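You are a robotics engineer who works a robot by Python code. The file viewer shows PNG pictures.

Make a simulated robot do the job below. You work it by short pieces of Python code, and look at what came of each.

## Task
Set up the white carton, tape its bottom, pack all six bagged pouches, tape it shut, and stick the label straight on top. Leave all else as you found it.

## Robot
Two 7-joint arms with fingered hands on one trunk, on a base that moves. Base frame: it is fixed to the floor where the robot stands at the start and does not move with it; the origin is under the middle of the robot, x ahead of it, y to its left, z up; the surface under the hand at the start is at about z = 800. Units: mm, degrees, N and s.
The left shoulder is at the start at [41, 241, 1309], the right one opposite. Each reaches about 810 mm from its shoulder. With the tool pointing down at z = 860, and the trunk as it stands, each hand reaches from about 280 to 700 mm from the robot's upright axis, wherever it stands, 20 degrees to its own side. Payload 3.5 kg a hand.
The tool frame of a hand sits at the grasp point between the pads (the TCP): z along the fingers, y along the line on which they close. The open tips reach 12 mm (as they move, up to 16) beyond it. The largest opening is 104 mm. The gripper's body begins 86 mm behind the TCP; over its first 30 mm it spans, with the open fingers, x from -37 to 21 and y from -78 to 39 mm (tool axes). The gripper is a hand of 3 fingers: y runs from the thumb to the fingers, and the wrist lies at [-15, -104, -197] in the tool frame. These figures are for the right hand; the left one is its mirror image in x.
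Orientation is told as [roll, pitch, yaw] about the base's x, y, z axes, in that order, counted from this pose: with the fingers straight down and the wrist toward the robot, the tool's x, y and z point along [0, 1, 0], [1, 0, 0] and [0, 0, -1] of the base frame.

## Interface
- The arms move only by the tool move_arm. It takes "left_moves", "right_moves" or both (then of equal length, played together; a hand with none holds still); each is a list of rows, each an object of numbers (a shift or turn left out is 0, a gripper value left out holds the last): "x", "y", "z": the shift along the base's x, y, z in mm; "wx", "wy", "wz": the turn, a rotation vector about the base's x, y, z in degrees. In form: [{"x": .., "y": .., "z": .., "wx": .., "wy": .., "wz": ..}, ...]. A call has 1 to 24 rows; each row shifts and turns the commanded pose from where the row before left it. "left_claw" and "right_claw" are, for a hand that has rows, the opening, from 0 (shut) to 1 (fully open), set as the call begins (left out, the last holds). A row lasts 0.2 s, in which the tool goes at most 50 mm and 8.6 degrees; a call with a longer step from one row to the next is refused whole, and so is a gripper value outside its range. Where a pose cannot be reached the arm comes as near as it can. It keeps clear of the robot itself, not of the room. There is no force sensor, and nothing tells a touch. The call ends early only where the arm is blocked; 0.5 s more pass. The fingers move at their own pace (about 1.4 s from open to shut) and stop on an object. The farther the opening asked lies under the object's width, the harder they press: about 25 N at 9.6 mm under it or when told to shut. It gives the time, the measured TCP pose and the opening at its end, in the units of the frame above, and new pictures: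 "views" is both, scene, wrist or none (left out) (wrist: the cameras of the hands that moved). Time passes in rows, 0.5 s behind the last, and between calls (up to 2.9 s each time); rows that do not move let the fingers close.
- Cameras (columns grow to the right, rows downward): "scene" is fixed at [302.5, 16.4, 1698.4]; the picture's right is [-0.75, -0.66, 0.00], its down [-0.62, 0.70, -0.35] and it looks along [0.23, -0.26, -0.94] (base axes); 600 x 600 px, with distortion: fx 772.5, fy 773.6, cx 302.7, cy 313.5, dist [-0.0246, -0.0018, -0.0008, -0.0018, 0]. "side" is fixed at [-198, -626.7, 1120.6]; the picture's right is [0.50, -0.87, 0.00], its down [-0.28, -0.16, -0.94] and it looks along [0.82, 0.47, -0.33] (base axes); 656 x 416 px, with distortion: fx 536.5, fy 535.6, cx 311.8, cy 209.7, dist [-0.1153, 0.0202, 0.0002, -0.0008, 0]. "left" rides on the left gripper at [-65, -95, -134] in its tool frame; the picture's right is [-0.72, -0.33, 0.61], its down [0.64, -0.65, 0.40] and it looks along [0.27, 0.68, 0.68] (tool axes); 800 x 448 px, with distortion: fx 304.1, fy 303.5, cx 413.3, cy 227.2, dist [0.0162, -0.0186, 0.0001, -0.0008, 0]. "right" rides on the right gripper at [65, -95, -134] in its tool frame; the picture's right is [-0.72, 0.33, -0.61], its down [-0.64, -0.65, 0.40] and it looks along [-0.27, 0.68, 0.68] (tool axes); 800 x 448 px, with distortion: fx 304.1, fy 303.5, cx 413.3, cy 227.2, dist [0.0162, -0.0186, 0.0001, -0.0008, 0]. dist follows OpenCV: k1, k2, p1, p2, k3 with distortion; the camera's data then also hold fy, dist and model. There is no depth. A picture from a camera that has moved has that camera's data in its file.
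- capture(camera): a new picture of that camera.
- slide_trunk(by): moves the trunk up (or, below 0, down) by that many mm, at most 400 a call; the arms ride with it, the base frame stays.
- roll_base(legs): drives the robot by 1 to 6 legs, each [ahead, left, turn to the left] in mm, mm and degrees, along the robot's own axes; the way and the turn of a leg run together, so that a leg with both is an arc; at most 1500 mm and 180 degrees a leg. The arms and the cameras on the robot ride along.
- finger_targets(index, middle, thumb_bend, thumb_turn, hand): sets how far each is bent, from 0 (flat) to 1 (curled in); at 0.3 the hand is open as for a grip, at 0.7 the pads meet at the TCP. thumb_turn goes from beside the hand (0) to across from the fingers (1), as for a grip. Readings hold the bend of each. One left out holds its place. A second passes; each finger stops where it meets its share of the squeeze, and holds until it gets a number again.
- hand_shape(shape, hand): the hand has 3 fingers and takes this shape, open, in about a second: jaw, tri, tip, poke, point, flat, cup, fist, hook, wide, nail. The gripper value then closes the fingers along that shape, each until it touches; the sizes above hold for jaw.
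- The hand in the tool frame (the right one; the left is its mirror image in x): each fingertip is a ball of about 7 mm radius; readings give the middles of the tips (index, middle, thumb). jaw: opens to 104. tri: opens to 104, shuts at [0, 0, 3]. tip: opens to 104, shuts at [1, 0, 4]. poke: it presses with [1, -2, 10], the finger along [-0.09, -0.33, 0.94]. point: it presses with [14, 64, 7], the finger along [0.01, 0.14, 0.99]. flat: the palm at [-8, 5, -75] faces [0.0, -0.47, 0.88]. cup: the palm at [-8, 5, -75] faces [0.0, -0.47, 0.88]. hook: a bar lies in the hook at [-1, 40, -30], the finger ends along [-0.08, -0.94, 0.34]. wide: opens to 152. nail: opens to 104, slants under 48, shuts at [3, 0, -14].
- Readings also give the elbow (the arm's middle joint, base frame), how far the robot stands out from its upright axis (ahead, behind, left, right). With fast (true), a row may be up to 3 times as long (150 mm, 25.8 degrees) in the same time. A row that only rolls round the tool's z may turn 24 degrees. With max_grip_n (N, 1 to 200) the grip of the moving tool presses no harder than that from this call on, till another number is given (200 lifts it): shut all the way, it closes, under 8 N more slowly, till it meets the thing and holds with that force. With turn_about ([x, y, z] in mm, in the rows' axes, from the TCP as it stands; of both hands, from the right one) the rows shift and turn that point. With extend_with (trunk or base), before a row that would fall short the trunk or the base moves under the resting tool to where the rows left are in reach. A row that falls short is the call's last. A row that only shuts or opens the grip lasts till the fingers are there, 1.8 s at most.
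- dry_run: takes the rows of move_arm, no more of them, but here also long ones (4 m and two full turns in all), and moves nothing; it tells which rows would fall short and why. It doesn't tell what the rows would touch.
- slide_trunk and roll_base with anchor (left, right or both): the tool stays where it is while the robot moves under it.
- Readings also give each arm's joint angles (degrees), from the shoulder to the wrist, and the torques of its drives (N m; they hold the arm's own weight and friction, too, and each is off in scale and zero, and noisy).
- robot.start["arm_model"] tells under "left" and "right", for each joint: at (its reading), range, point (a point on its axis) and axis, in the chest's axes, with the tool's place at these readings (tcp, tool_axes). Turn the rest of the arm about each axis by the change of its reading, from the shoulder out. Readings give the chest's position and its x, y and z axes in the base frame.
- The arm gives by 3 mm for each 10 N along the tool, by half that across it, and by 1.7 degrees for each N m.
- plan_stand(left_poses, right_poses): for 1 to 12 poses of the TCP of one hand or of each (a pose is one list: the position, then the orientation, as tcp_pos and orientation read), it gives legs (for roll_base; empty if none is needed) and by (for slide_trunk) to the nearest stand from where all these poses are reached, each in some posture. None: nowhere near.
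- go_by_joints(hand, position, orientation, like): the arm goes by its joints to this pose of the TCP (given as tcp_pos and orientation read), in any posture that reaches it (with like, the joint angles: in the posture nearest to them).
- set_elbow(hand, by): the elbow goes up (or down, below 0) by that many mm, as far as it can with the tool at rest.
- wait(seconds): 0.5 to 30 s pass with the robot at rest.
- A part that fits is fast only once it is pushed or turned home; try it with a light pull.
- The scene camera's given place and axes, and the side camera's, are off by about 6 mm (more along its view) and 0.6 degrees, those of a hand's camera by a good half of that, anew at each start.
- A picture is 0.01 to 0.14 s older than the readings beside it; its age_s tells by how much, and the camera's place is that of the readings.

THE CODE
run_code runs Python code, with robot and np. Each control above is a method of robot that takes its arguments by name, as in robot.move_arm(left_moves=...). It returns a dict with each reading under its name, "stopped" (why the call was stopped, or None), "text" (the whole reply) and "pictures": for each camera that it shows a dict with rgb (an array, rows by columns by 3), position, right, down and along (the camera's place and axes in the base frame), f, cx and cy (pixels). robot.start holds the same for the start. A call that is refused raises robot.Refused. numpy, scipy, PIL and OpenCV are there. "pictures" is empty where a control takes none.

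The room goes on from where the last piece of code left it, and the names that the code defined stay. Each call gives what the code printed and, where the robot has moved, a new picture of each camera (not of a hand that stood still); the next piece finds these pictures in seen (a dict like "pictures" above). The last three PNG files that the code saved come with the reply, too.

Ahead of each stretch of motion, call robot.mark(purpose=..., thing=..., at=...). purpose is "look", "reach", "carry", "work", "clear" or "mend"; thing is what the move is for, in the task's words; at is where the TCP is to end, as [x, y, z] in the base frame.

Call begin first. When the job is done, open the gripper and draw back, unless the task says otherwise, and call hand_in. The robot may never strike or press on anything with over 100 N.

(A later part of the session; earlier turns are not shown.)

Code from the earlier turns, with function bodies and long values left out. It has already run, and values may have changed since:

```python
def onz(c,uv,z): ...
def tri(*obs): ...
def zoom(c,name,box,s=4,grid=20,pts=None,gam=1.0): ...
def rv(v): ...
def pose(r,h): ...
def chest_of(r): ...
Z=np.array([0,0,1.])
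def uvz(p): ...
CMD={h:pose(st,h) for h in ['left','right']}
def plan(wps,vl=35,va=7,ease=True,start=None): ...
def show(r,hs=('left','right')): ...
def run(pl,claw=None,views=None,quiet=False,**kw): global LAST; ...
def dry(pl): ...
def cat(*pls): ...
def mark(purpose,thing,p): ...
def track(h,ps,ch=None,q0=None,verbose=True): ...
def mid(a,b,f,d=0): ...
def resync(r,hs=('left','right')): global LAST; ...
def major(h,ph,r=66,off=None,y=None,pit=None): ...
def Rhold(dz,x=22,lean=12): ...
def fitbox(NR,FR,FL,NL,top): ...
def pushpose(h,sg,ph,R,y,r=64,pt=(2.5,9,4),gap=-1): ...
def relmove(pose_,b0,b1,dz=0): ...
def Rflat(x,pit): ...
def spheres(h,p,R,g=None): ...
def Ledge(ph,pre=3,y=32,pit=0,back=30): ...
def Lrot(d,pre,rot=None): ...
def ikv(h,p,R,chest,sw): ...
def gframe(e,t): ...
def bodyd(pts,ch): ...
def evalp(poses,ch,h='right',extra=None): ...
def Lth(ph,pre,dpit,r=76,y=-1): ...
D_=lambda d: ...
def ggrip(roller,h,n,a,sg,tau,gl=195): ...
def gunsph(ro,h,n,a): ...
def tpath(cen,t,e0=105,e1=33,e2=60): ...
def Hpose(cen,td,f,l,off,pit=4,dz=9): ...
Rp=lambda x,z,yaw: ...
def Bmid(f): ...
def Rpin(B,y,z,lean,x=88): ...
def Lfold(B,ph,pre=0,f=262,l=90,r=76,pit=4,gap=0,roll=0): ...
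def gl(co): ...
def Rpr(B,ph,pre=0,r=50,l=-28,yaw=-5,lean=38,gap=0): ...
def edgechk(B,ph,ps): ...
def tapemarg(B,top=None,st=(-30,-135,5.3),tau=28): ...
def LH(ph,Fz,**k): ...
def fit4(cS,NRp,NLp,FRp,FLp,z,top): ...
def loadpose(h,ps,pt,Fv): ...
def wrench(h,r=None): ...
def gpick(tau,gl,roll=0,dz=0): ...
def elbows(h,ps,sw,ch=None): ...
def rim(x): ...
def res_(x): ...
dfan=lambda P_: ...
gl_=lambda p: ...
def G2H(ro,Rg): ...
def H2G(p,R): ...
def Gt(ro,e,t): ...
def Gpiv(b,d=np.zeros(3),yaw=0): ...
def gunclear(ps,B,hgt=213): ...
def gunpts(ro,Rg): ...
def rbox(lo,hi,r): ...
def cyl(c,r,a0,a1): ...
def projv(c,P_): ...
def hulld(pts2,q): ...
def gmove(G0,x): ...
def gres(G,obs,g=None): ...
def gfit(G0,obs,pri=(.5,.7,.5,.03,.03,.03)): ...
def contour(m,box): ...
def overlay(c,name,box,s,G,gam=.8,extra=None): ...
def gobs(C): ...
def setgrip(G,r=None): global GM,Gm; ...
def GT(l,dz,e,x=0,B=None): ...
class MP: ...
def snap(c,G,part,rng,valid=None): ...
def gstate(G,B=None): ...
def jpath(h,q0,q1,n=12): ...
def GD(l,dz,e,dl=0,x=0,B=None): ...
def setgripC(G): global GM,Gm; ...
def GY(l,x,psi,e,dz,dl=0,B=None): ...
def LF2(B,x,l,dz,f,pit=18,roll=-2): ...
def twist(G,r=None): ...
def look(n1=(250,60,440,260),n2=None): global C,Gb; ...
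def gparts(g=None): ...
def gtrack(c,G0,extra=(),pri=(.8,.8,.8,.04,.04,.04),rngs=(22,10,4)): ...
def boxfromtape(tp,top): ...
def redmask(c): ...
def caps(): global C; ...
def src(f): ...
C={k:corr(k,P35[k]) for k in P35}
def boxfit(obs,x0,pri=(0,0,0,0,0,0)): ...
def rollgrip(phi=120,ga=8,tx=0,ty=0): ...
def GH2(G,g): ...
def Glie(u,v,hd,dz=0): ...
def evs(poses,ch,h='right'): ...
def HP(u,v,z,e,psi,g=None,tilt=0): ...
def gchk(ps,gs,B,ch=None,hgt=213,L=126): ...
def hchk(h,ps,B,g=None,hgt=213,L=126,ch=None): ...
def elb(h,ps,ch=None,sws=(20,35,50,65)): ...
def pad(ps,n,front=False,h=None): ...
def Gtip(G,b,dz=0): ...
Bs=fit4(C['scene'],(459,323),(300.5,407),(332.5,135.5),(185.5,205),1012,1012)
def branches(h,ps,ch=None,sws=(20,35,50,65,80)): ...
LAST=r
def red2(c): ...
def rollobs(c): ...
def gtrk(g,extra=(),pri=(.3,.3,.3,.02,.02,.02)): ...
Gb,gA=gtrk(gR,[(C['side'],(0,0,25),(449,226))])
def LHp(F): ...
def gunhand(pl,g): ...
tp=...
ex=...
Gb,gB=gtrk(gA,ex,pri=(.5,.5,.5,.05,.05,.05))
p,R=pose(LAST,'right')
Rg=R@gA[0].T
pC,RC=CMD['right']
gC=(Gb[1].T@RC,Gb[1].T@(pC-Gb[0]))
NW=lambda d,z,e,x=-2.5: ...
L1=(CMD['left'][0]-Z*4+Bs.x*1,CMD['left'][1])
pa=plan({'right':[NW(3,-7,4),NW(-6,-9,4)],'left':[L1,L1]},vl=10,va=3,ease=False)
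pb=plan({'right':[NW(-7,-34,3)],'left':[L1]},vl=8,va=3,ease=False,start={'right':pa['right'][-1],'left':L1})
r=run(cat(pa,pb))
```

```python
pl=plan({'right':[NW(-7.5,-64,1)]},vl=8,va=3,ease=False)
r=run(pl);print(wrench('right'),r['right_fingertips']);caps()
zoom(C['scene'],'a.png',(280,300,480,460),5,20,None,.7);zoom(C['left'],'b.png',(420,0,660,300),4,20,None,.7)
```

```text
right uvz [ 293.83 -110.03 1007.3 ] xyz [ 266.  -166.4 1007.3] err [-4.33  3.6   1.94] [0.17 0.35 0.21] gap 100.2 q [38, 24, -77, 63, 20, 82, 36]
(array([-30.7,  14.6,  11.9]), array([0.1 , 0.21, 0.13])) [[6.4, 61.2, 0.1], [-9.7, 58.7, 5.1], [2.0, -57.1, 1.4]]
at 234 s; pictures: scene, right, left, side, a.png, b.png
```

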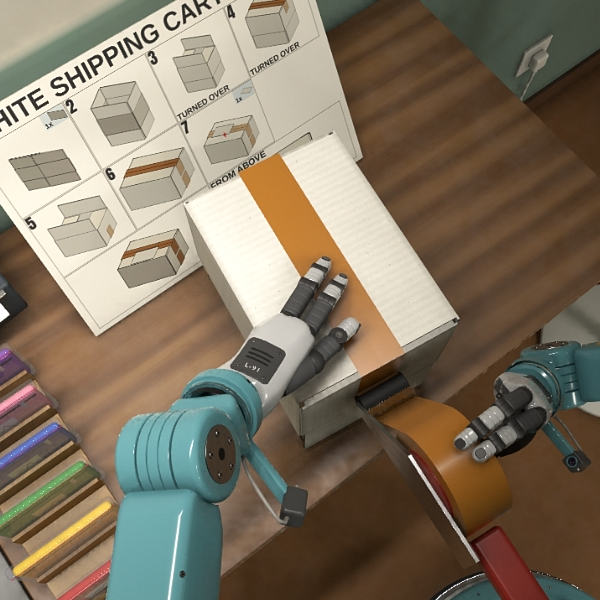

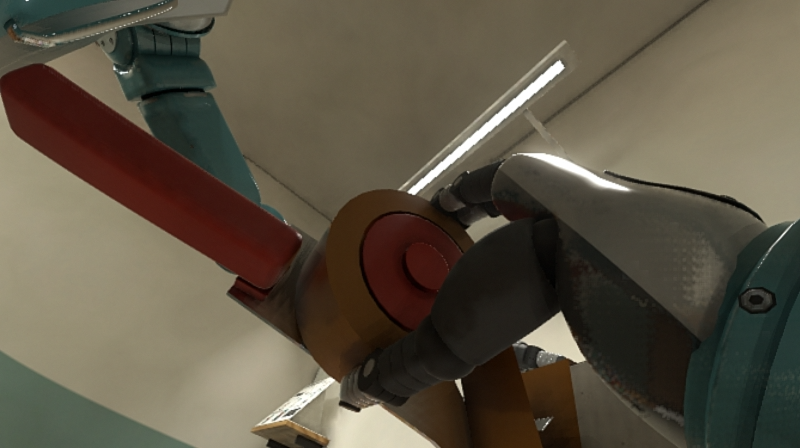

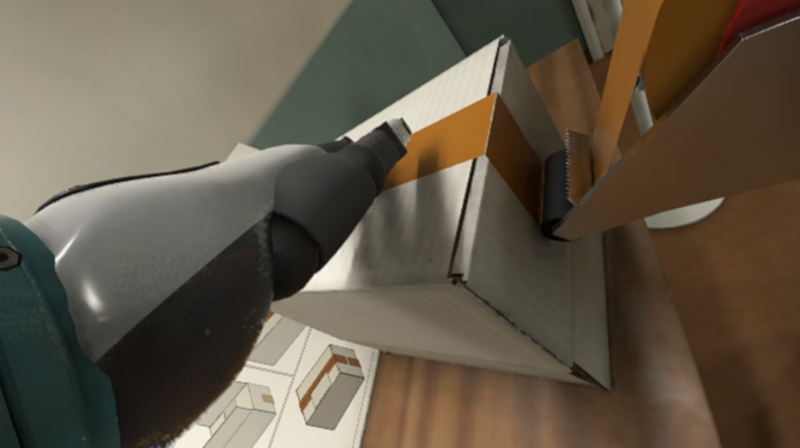

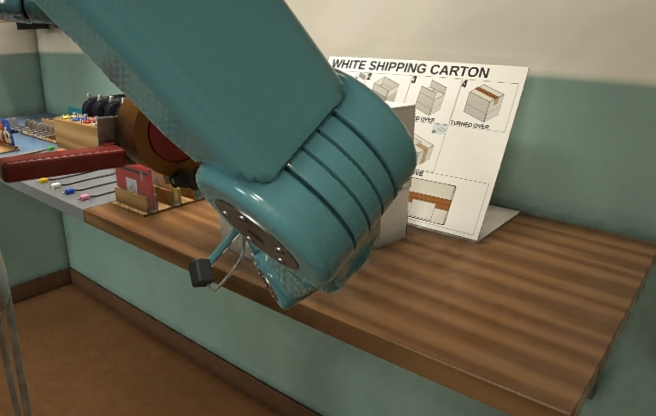

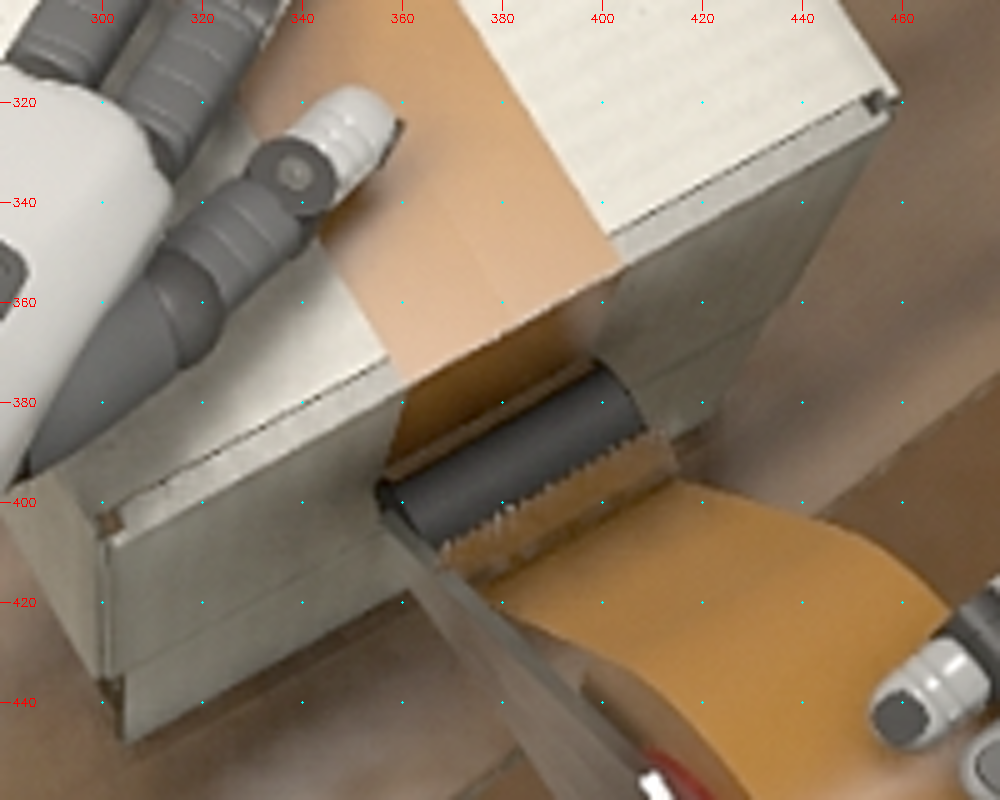

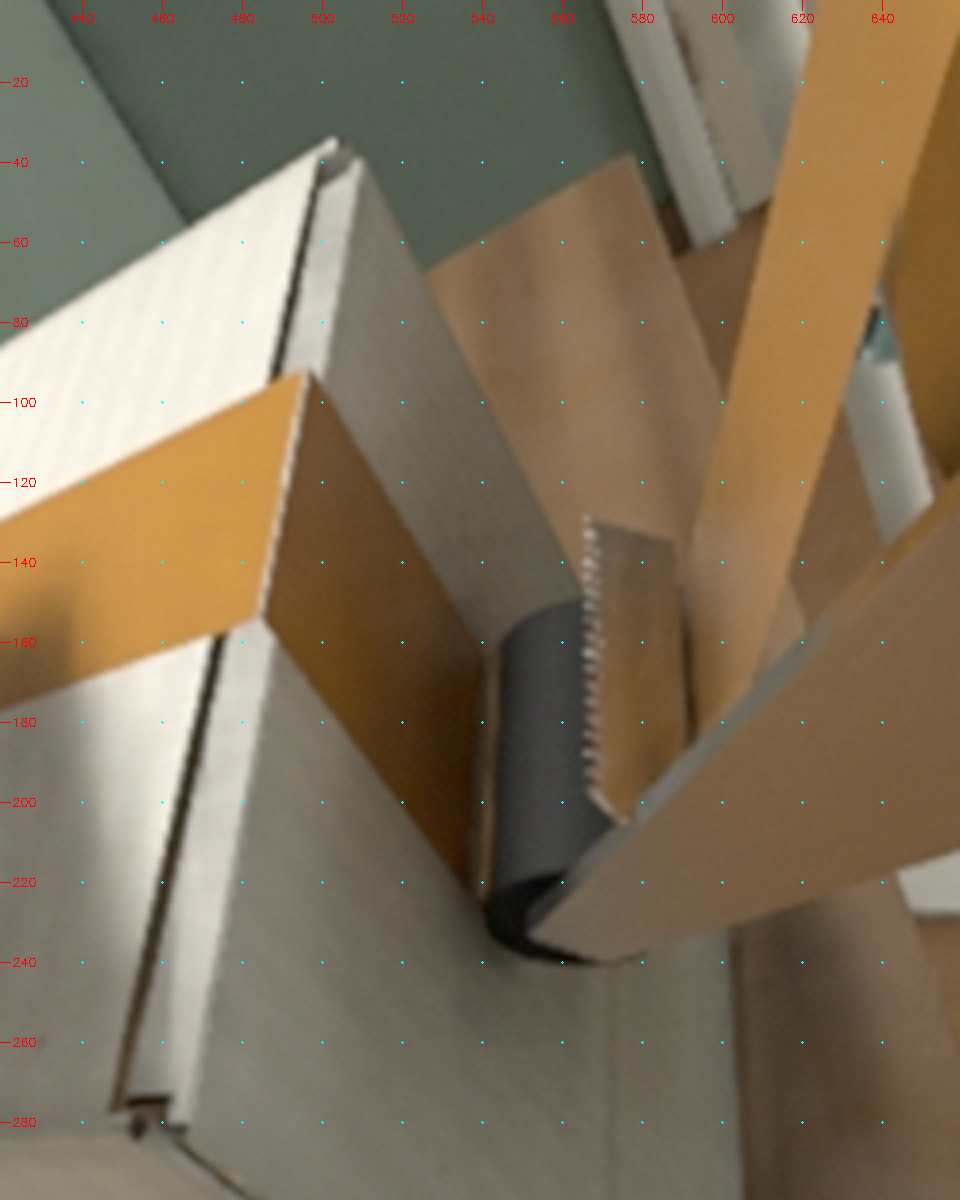

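```python
wR=[NW(1,-70,16),NW(3,-76,36),NW(34,-66,46)]
pl=plan({'right':wR},vl=20,va=6);gchk(pl['right'],[gC],Bs,L=122);gunhand({'right':pl['right'],'left':[pose(LAST,'left')]*len(pl['right'])},gC)
mark('work','cut the tape',wR[-1][0])
r=run(pl);print(wrench('right'),r['right_fingertips'])
```

```text
gun box [-7, -4, -1, 0, -3, -3, 5, 20, 30] 
   body [75, 76, 80, 89, 103, 117, 125, 127, 126] table 122 board 300
gun-left hand [72, 74, 68, 59, 47, 37, 34, 40, 45]
right uvz [ 327.78 -115.88 1059.5 ] xyz [ 298.1 -178.9 1059.5] err [0.23 0.56 0.36] [ 0.02 -0.23 -0.34] gap 99.7 q [30, 34, -70, 94, 49, 50, 45]
(array([0.9, 1.7, 2. ]), array([ 0.01, -0.14, -0.2 ])) [[5.6, 62.5, 0.4], [-10.8, 59.4, 5.3], [-1.7, -56.1, 1.7]]
at 237 s; pictures: scene, right, side
```

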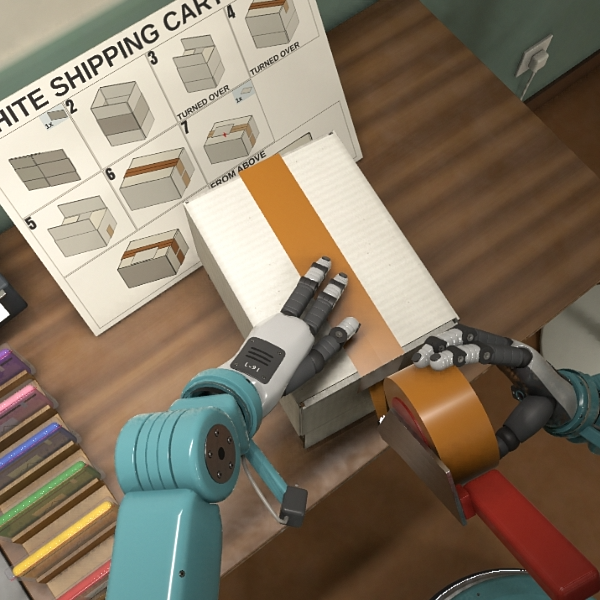

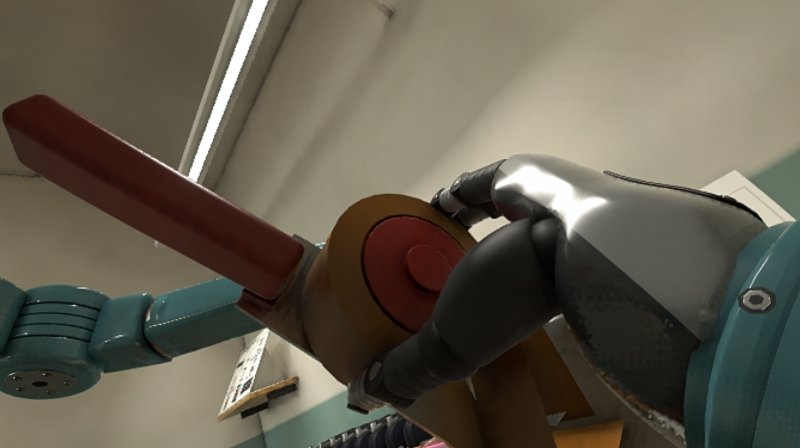

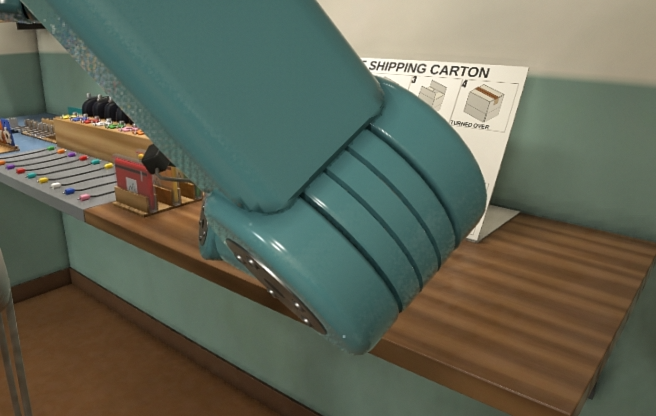

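```python
caps();zoom(C['left'],'b.png',(420,0,720,330),3.5,20,None,.7);zoom(C['scene'],'a.png',(320,330,460,450),7,20,None,.7)
```

```text
at 237 s; pictures: b.png, a.png
```

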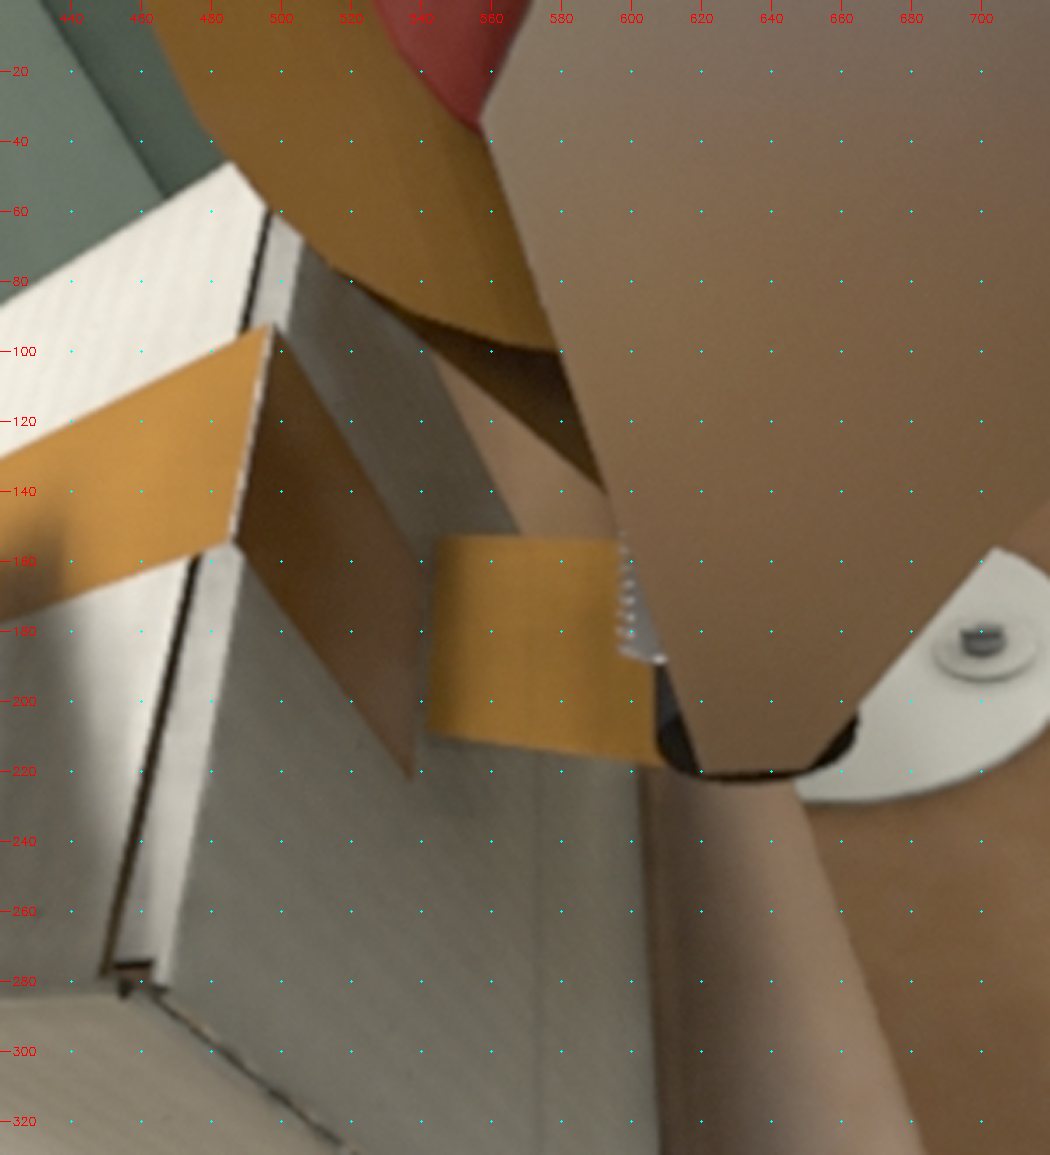

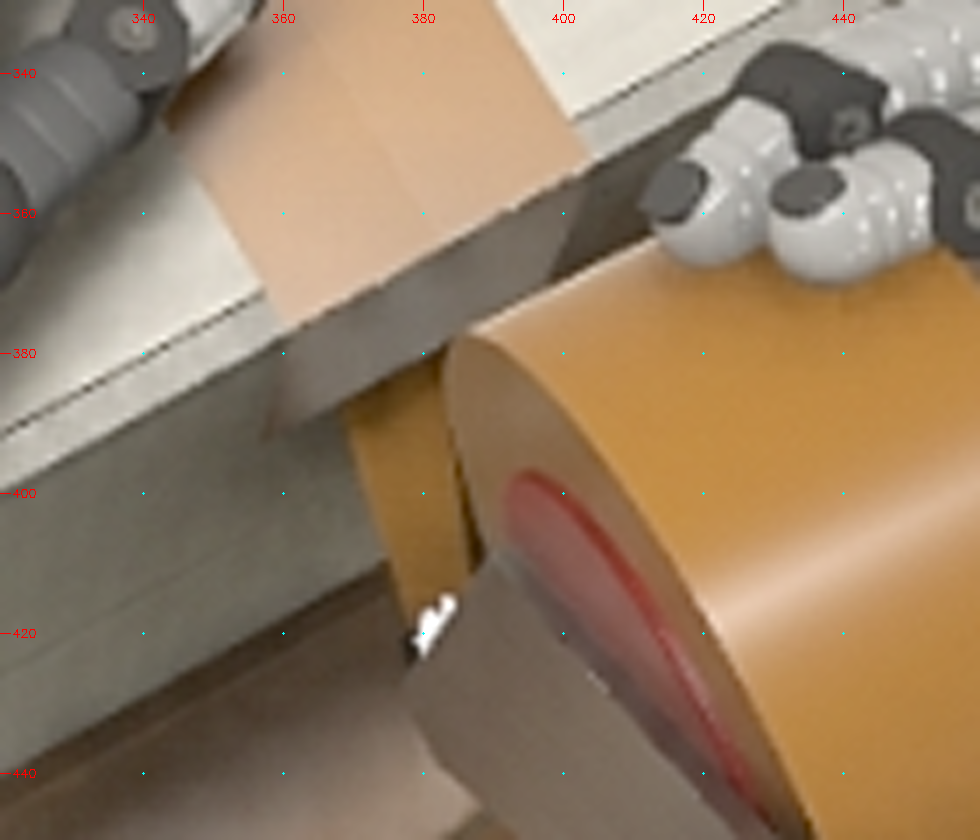

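```python
wR=[NW(62,-52,62,-12),NW(78,-10,74,-40),NW(72,36,82,-72)]
pl=plan({'right':wR},vl=28,va=7);gchk(pl['right'],[gC],Bs,L=122);gunhand({'right':pl['right'],'left':[pose(LAST,'left')]*len(pl['right'])},gC);print(evs(pl['right'],chest_of(LAST)))
mark('work','cut the tape',wR[-1][0])
r=run(pl);print(wrench('right'),r['right_fingertips']);caps();zoom(C['left'],'b.png',(420,0,720,330),2.5,20,None,.7)
```

```text
gun box [34, 39, 44, 53, 62, 66, 70, 73] 
   body [130, 142, 155, 168, 183, 197, 214, 223] table 131 board 342
gun-left hand [44, 45, 48, 56, 72, 86, 99, 106]
(14, [48, 43, 38, 31, 23, 19, 16, 14])
right uvz [ 352.86 -190.48 1160.  ] xyz [ 307.8 -257.  1160. ] err [-0.23 -0.56  1.65] [-0.14 -0.17  0.26] gap 99.8 q [26, 55, -51, 130, 122, 25, 14]
(array([-1.1, -2.7, 11.2]), array([-0.08, -0.1 ,  0.15])) [[5.6, 62.5, 0.4], [-12.7, 60.4, 4.7], [-0.1, -56.9, 2.1]]
at 240 s; pictures: scene, right, side, b.png
```

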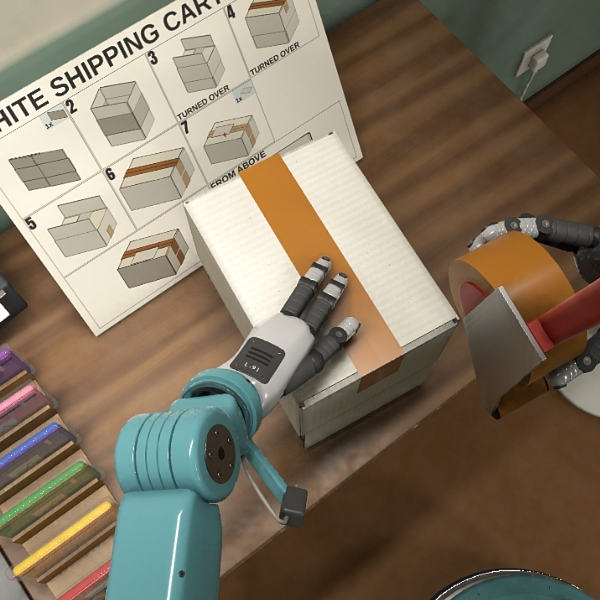

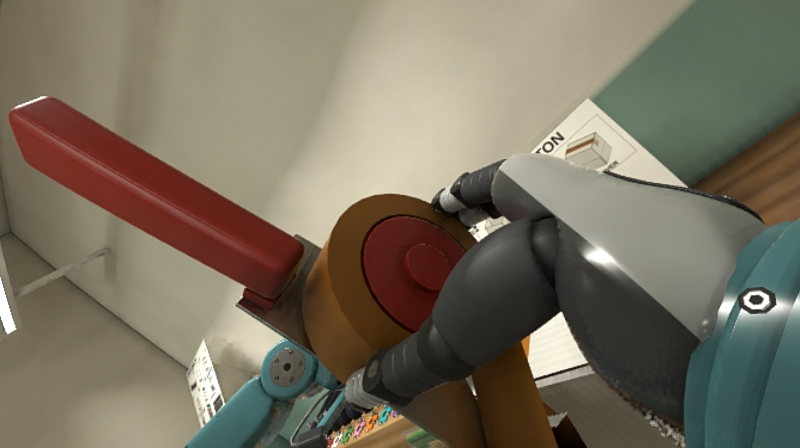

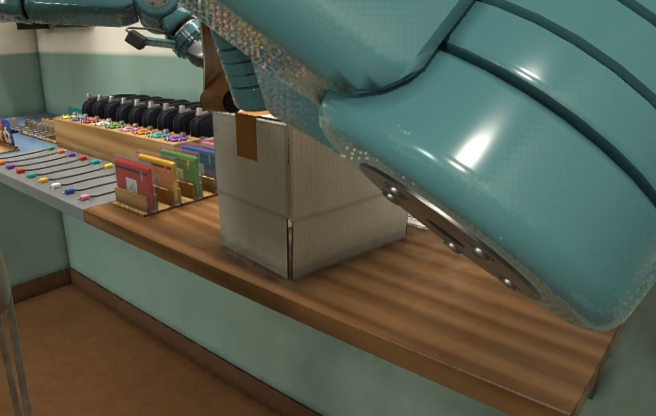

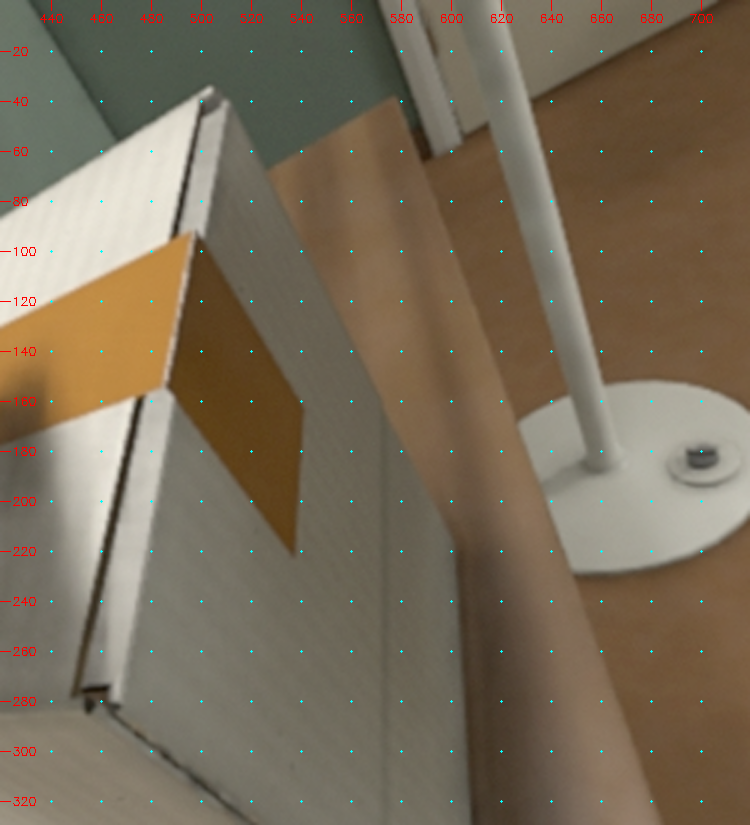

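```python
ch0=chest_of(LAST);dB=rv(Z*LAST['robot x, y, heading'][2])@np.array([125.,0,0]);ch1=(ch0[0]+dB,ch0[1])
e=np.array(LAST['right_elbow']);print(uvz(e),dfan(e),dfan(e+dB))
FW=lambda d,z,e,x=-2.5,psi=0: GH2(Gt(Bs.P(x,-121.5-12-d,z),e,rv(Z*psi)@Bs.y),gC)
st={'right':(CMD['right'][0]+dB,CMD['right'][1])}
wR=[FW(-120,40,92,-66),FW(-10,36,100,-28),FW(16,-10,102,-4),FW(14,-60,102),FW(-7,-62,102),FW(-7,-2,102)]
pl=plan({'right':wR},vl=36,va=7,start=st);print(len(pl['right']))
gchk(pl['right'],[gC],Bs,ch1,L=122);hchk('right',pl['right'],Bs,1,ch=ch1);gunhand({'right':pl['right'],'left':[pose(LAST,'left')]*len(pl['right'])},gC);print(evs(pl['right'],ch1));track('right',pl['right'],ch1)
elb('right',pl['right'][::4],ch1,sws=(35,50,65,80))
```

```text
[  78.96 -603.27 1107.1 ] 202.7675664921349 118.8334136763778
14
gun box [24, 25, 26, 27, 27, 27, 26, 22, 13, 14, 13, -9, -9, -9] 
   body [245, 287, 323, 349, 379, 411, 440, 464, 485, 491, 492, 471, 469, 467] table 138 board 4
right box [105, 115, 120, 114, 114, 107, 99, 91, 62, 35, 17, 14, 28, 48] body 177 table 170 board -5
gun-left hand [28, 34, 41, 43, 52, 73, 97, 117, 132, 138, 147, 128, 118, 113]
(16, [17, 22, 28, 34, 42, 51, 54, 55, 40, 26, 16, 30, 41, 49])
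right [(70, 16, 2), (70, 21, 5), (70, 27, 6), (70, 25, 6), (70, 21, 7), (70, 20, 9), (70, 43, 25), (65, 37, 9), (55, 35, 12), (45, 34, 9), (35, 34, 11), (40, 35, 10), (50, 34, 9), (60, 27, 9)] [ 55.  28. -55.  67. 137.  -6.  22.]
   [([137, -505, 1013], 213, 16), ([163, -551, 1049], 165, 16), ([195, -584, 1094], 126, 16), ([230, -602, 1145], 108, 16)]
   [([234, -488, 1039], 172, 42), ([247, -528, 1073], 137, 42), ([264, -557, 1115], 117, 3), ([283, -573, 1163], 120, 42)]
   [([325, -426, 1090], 221, 41), ([334, -449, 1110], 205, 45), ([344, -466, 1136], 199, 1), ([355, -475, 1165], 204, 39)]
   [([310, -422, 1072], 221, 40), ([321, -446, 1092], 202, 34), ([333, -462, 1116], 194, 16), ([347, -471, 1145], 198, 53)]
at 240 s; pictures: none, as the robot has not moved
```

```python
mark('carry','tape gun to the far end wall of the carton',FW(5,-60,94)[0])
Lm0=pose(LAST,'left')
r=robot.roll_base(legs=[[120,0,0]],anchor='left');resync(r,('right',));show(r);print(r['robot x, y, heading'],dfan(np.array(r['right_elbow'])),pose(r,'left')[0]-Lm0[0])
caps();zoom(C['scene'],'a.png',(170,110,370,250),6,20,None,.9)
```

```text
left uvz [460.68 -48.83 981.7 ] xyz [ 441.7 -139.7  981.7] err [ 0.07 -5.18  9.29] [-2.6  -1.22 -0.05] gap 95.8 q [76, 42, -90, 108, 76, -36, 0]
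right uvz [ 470.54 -181.02 1159.8 ] xyz [ 425.  -271.2 1159.8] err [0. 0. 0.] [0. 0. 0.] gap 99.8 q [25, 55, -51, 130, 122, 25, 14]
[-8.8, -135.9, -6.3] 123.53184290375619 [-1.4 -1.6  0.5]
at 243 s; pictures: scene, right, side, a.png
```

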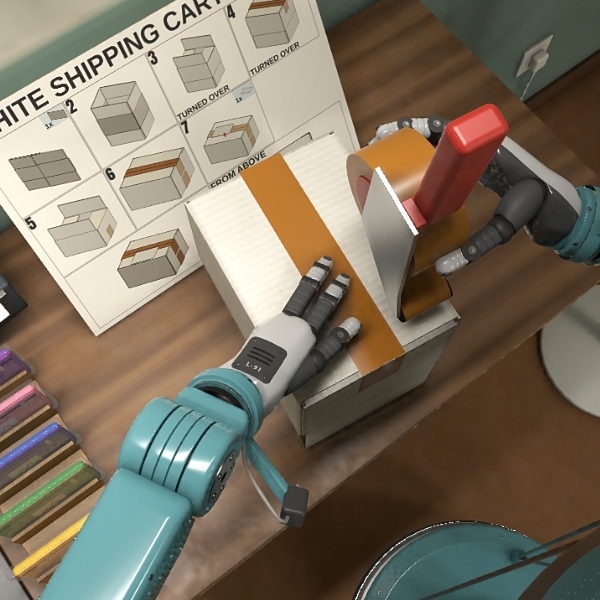

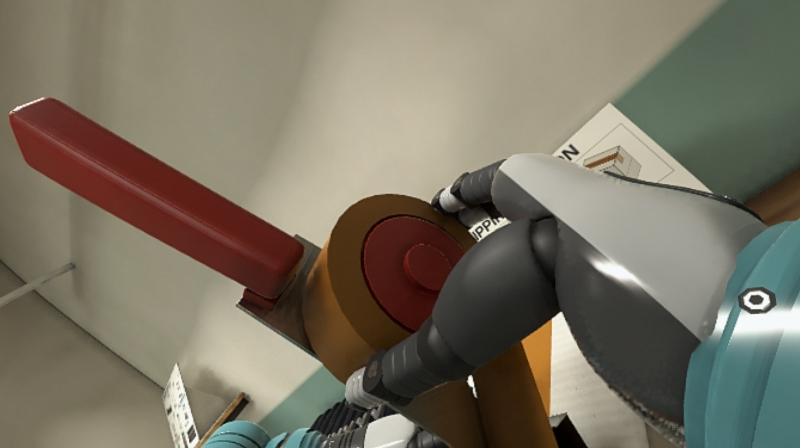

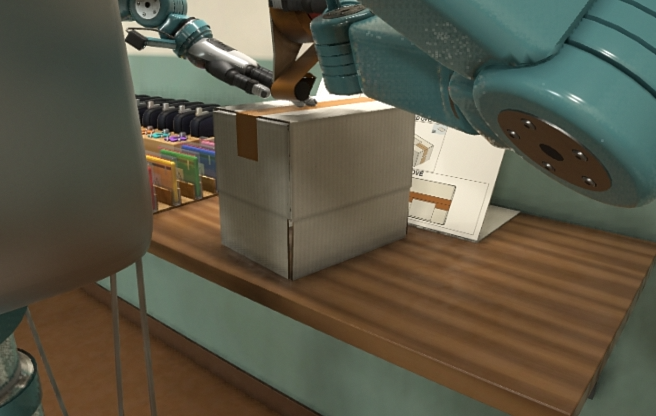

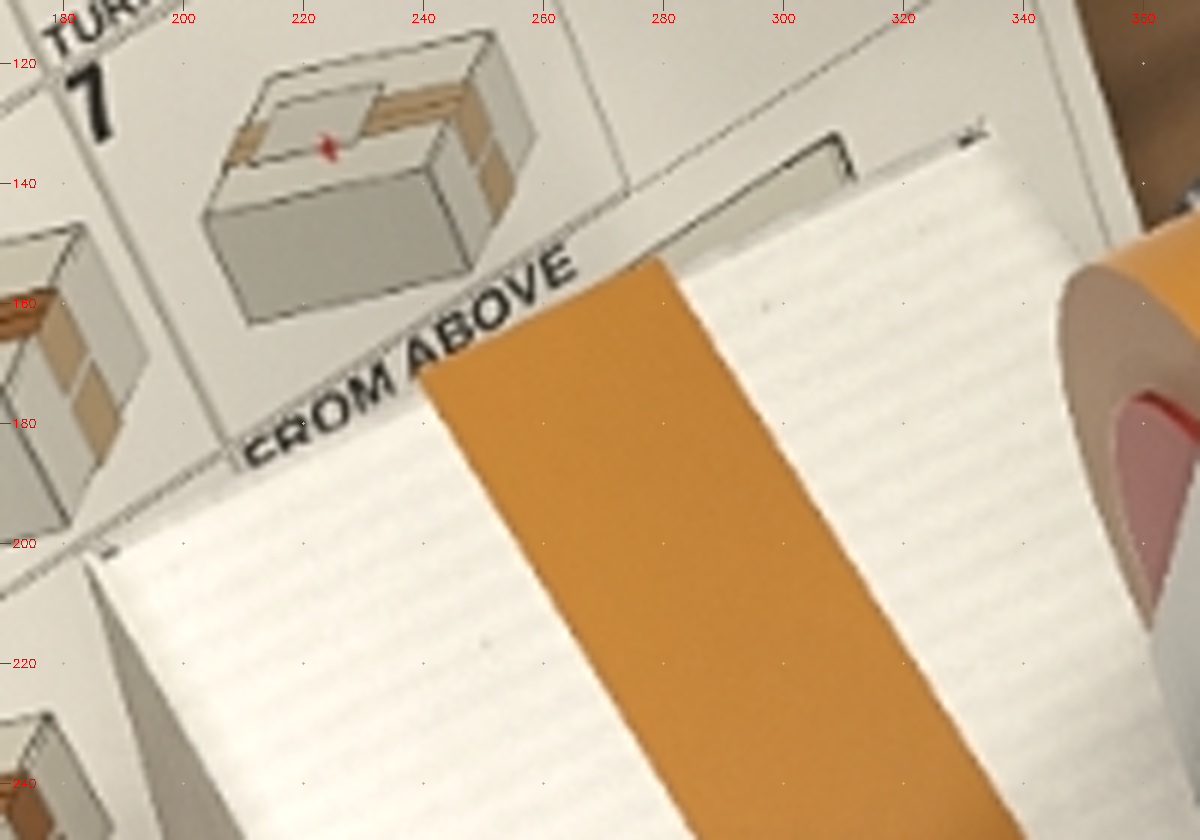

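```python
print([Bs.loc(onz(C['scene'],q,1014)).round(1) for q in ((239,172),(279,152),(361,376),(404,353.5))])
Gb,gB=gtrk(gC,(),pri=(.5,.5,.5,.05,.05,.05));gstate(Gb,Bs)
wR=[FW(-120,40,88,-64),FW(-10,36,93,-26),FW(14,2,94,-2),FW(10,-40,94,0)]
pl=plan({'right':wR},vl=32,va=7);print(len(pl['right']))
gchk(pl['right'],[gC],Bs,L=122);hchk('right',pl['right'],Bs,1);d=dry(pl)
```

```text
[array([  21., -126.,    2.]), array([ -26.1, -126.8,    2. ]), array([ 23. , 119.8,   2. ]), array([-23.3, 120.9,   2. ])]
gun shift [-3.1  1.   0.9  0.9 -3.8 -0.3] rms 0.41 [('handle', 43), ('hub', 28)]
roller [-57.1  88.8  34.8] e 82.0 axis yaw/tilt [0.4 4.1]
12
gun box [25, 26, 26, 27, 27, 27, 26, 24, 19, 13, 11, 8] 
   body [239, 274, 309, 343, 371, 400, 429, 455, 477, 493, 493, 492] table 158 board 33
right box [107, 115, 119, 119, 114, 108, 101, 94, 81, 52, 29, 19] body 175 table 183 board 25
every row is in reach
right fingertips at the last pose, as now bent (base frame): [[739.0, -334.0, 1071.0], [739.0, -326.0, 1054.0], [633.0, -283.0, 1078.0]]
at 243 s; pictures: scene, side
```

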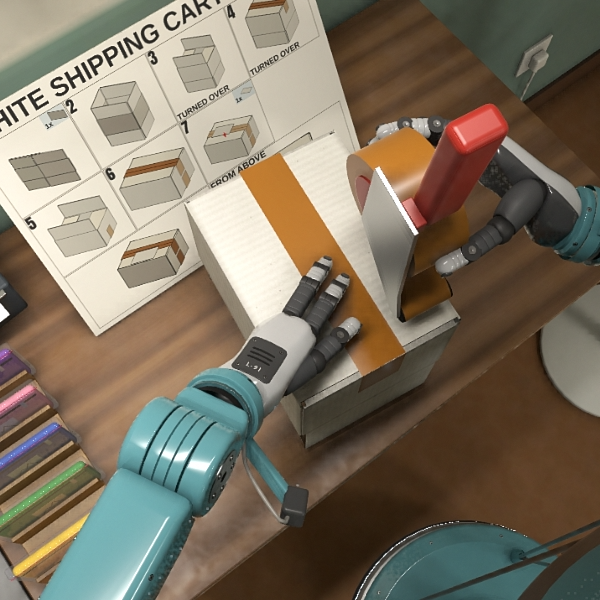

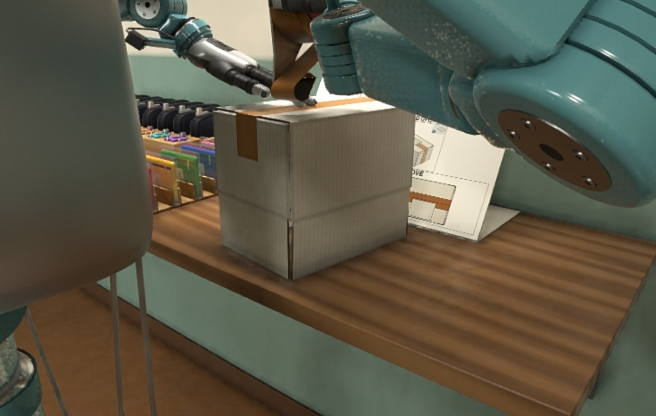

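```python
overlay(C['scene'],'a.png',(330,90,530,340),4,Gb,.8);overlay(C['side'],'b.png',(240,0,360,130),7,Gb,.6)
```

```text
at 243 s; pictures: a.png, b.png
```

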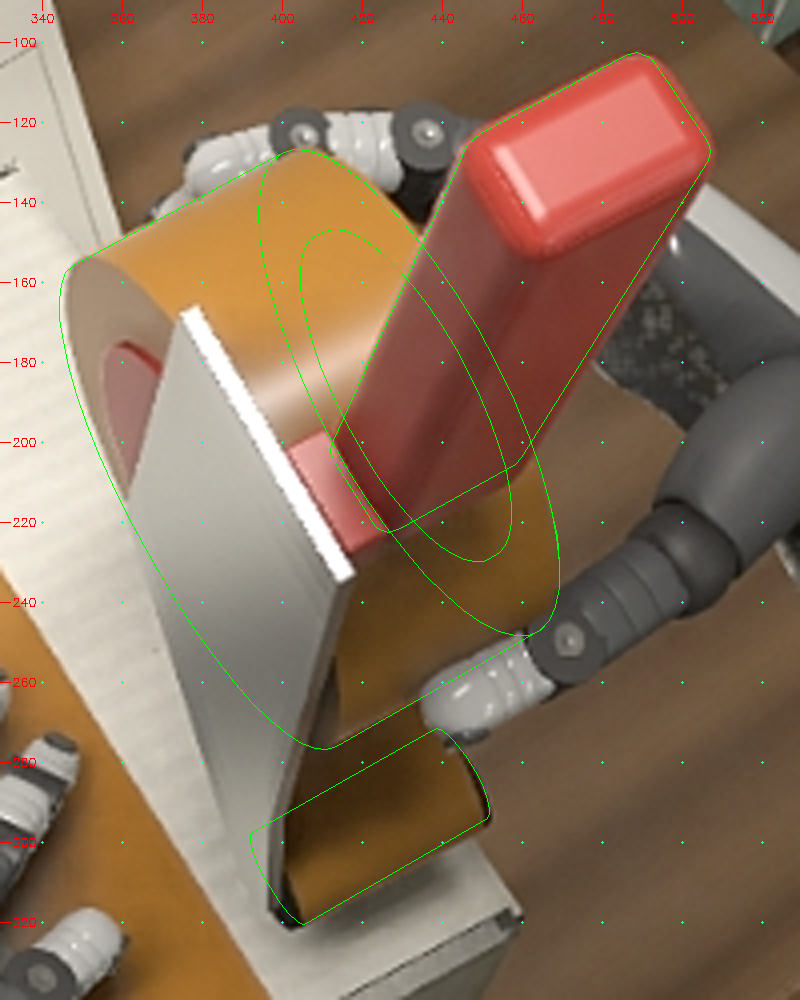

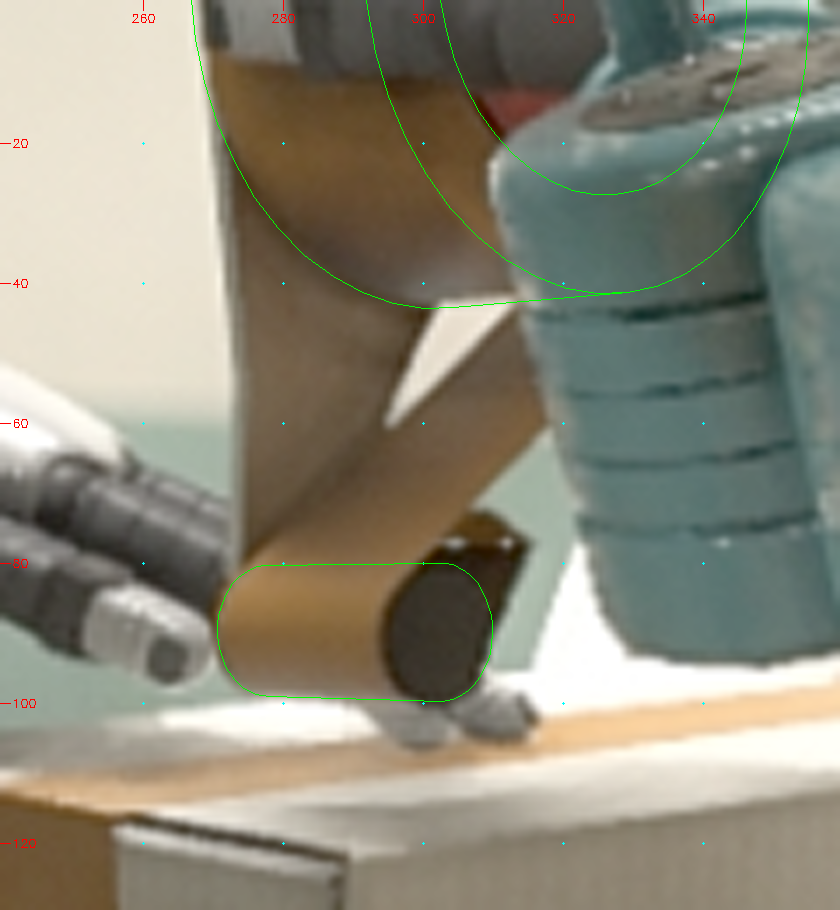

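```python
pC,RC=CMD['right'];gC=(Gb[1].T@RC,Gb[1].T@(pC-Gb[0]))
FW=lambda d,z,e,x=-2.5,psi=-.5: GH2(Gt(Bs.P(x,-126-12-d,z),e,rv(Z*psi)@Bs.y),gC)
wR=[FW(-124,40,88,-54),FW(-14,36,93,-20),FW(12,2,94,-2.5),FW(7,-56,94)]
pa=plan({'right':wR},vl=32,va=7);pb=plan({'right':[FW(-9,-60,95)]},vl=8,ease=False,start={'right':wR[-1]});pl=cat(pa,pb)
gchk(pl['right'],[gC],Bs,L=126);hchk('right',pl['right'],Bs,1)
mark('work','tape end on the far wall of the carton',FW(-9,-2,95)[0])
r=run(pl);print(wrench('right'),r['right_fingertips'],dfan(np.array(r['right_elbow'])))
```

```text
gun box [22, 23, 25, 27, 28, 27, 26, 23, 14, 11, 9, 6, -2, -10] 
   body [243, 279, 314, 350, 379, 409, 438, 463, 487, 496, 496, 495, 487, 479] table 138 board 24
right box [105, 107, 107, 103, 99, 93, 87, 80, 60, 34, 14, 9, 9, 8] body 175 table 154 board 18
right uvz [ 717.97 -166.3  1053.6 ] xyz [ 670.4 -306.1 1053.6] err [1.82 0.42 0.71] [-0.19 -0.65 -0.05] gap 99.7 q [41, 8, -18, 53, 126, -25, -6]
(array([10.2, -1. ,  3.8]), array([-0.11, -0.38, -0.03])) [[6.2, 62.3, -0.8], [-11.1, 60.8, 4.6], [-4.0, -54.9, 1.9]] 260.30757248873135
at 246 s; pictures: scene, right, side
```

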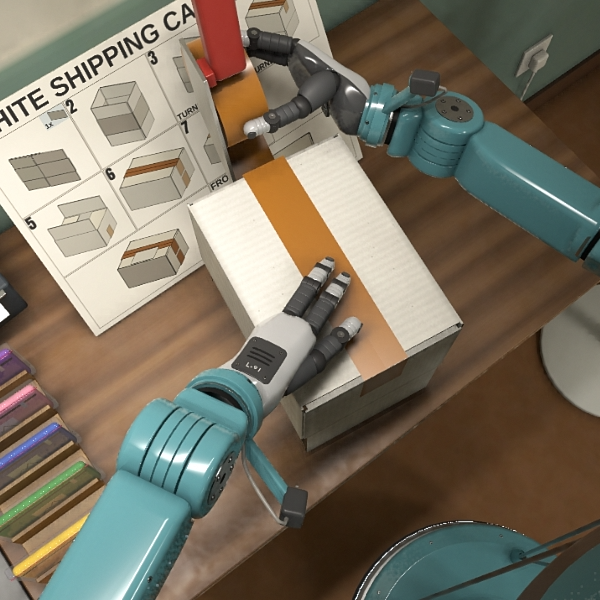

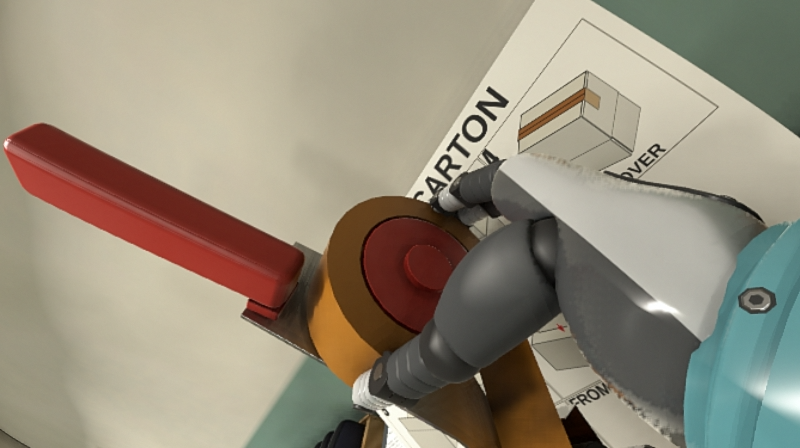

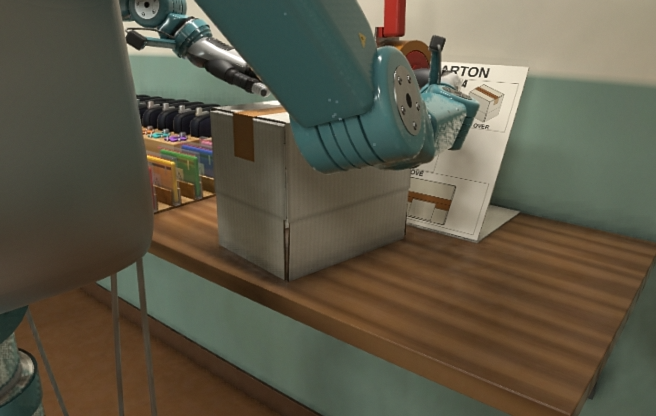

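```python
prev=C['right'];caps();Gb,gB=gtrk(gC,(),pri=(.5,.5,.5,.05,.05,.05));gstate(Gb,Bs)
print([Bs.loc(onz(C['scene'],q,1014)).round(1) for q in ((243.5,176),(283,156))])
a=np.hstack([prev['rgb'][330:448,470:650],C['right']['rgb'][330:448,470:650]]);zoom(a,'a.png',(0,0,360,118),3.5,0,None,.5)
overlay(C['scene'],'b.png',(170,0,350,220),5,Gb,.7)
```

```text
gun shift [-2.3  0.1  0.4  0.2 -3.   2.2] rms 1.57 [('handle', 43), ('hub', 27)]
roller [  -7.6 -135.5  -64.7] e 92.1 axis yaw/tilt [-0.2  3. ]
[array([  19.2, -119.6,    2. ]), array([ -27.4, -120.7,    2. ])]
at 246 s; pictures: a.png, b.png
```

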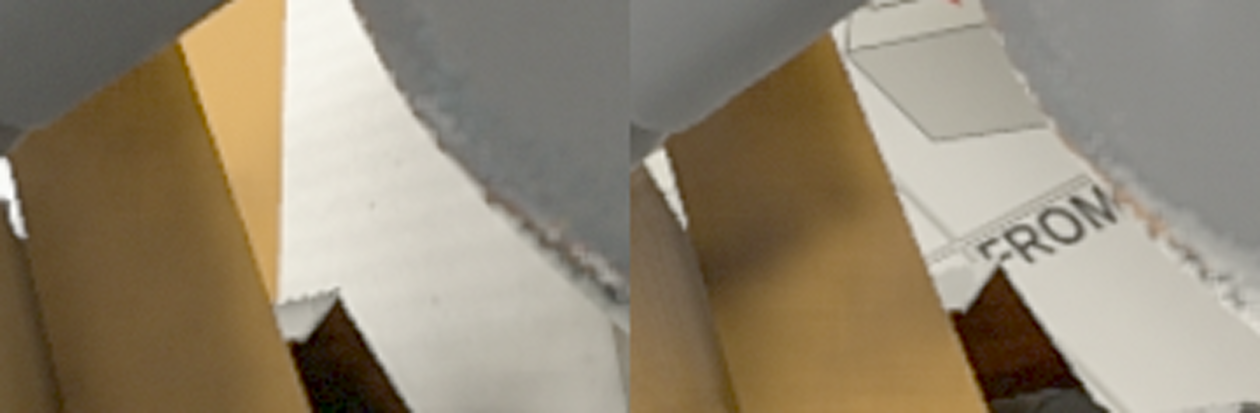

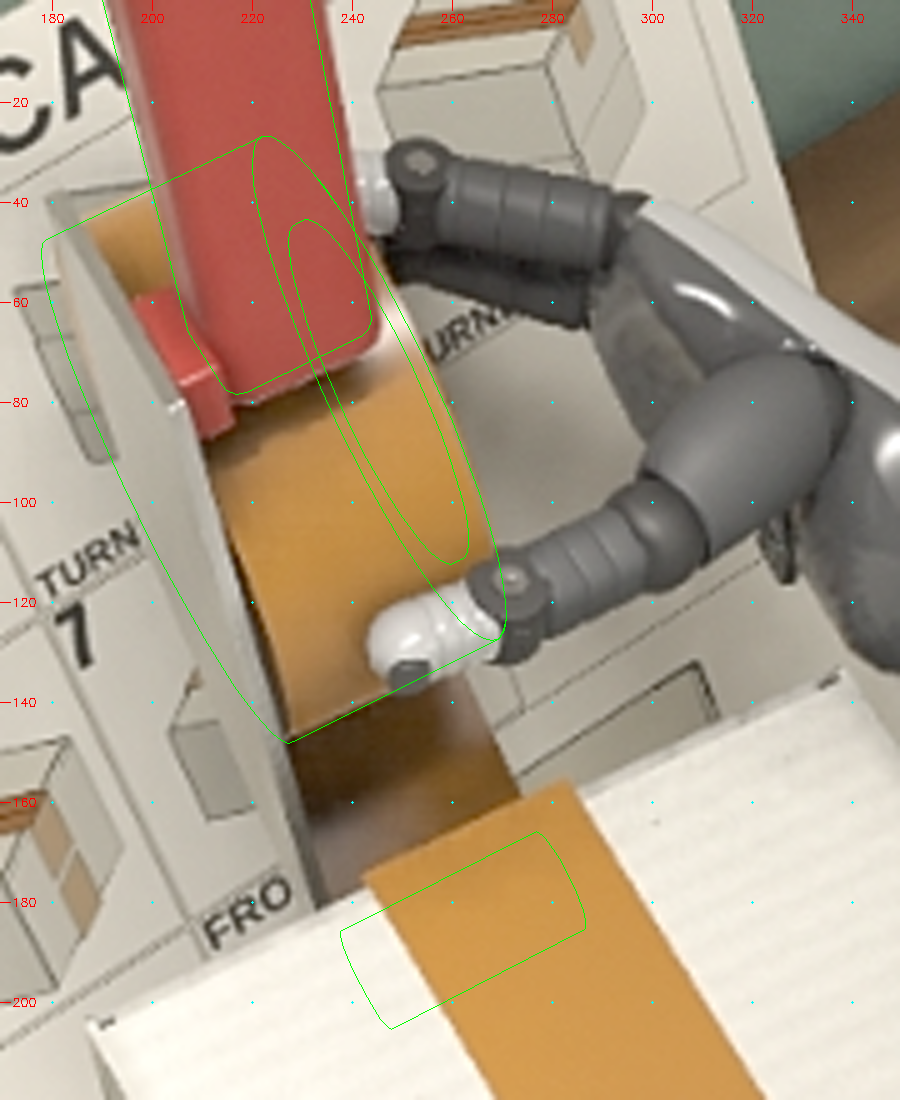

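```python
pl=plan({'right':[FW(-12,-46,99),FW(-12,-28,101)]},vl=7,va=2.5,ease=False);gchk(pl['right'],[gC],Bs,L=120);hchk('right',pl['right'],Bs,1,L=120)
r=run(pl);print(wrench('right'),r['right_fingertips'])
prev=C['right'];caps();Gb,gB=gtrk(gC,(),pri=(.5,.5,.5,.05,.05,.05));gstate(Gb,Bs)
a=np.hstack([prev['rgb'][330:448,470:650],C['right']['rgb'][330:448,470:650]]);zoom(a,'a.png',(0,0,360,118),3.5,0,None,.5)
```

```text
gun box [-6, -7, -7, -7] 
   body [476, 475, 474, 473] table 146 board 35
right box [10, 13, 17, 22] body 369 table 165 board 28
right uvz [ 725.01 -167.31 1077.7 ] xyz [ 677.1 -308.5 1077.7] err [ 1.74  0.45 -0.01] [-0.23 -0.15 -0.09] gap 100.0 q [45, 17, -33, 60, 122, -14, 18]
(array([ 9.8, -0.5, -0.8]), array([-0.13, -0.09, -0.05])) [[4.8, 62.2, -0.2], [-11.0, 60.1, 5.3], [0.0, -54.4, 2.3]]
gun shift [-0.9 -0.2  0.6 -0.1 -0.7  0.1] rms 3.32 [('handle', 41), ('hub', 28)]
roller [  -3.5 -127.6  -29.3] e 100.7 axis yaw/tilt [-0.6  0.9]
at 248 s; pictures: scene, right, side, a.png
```

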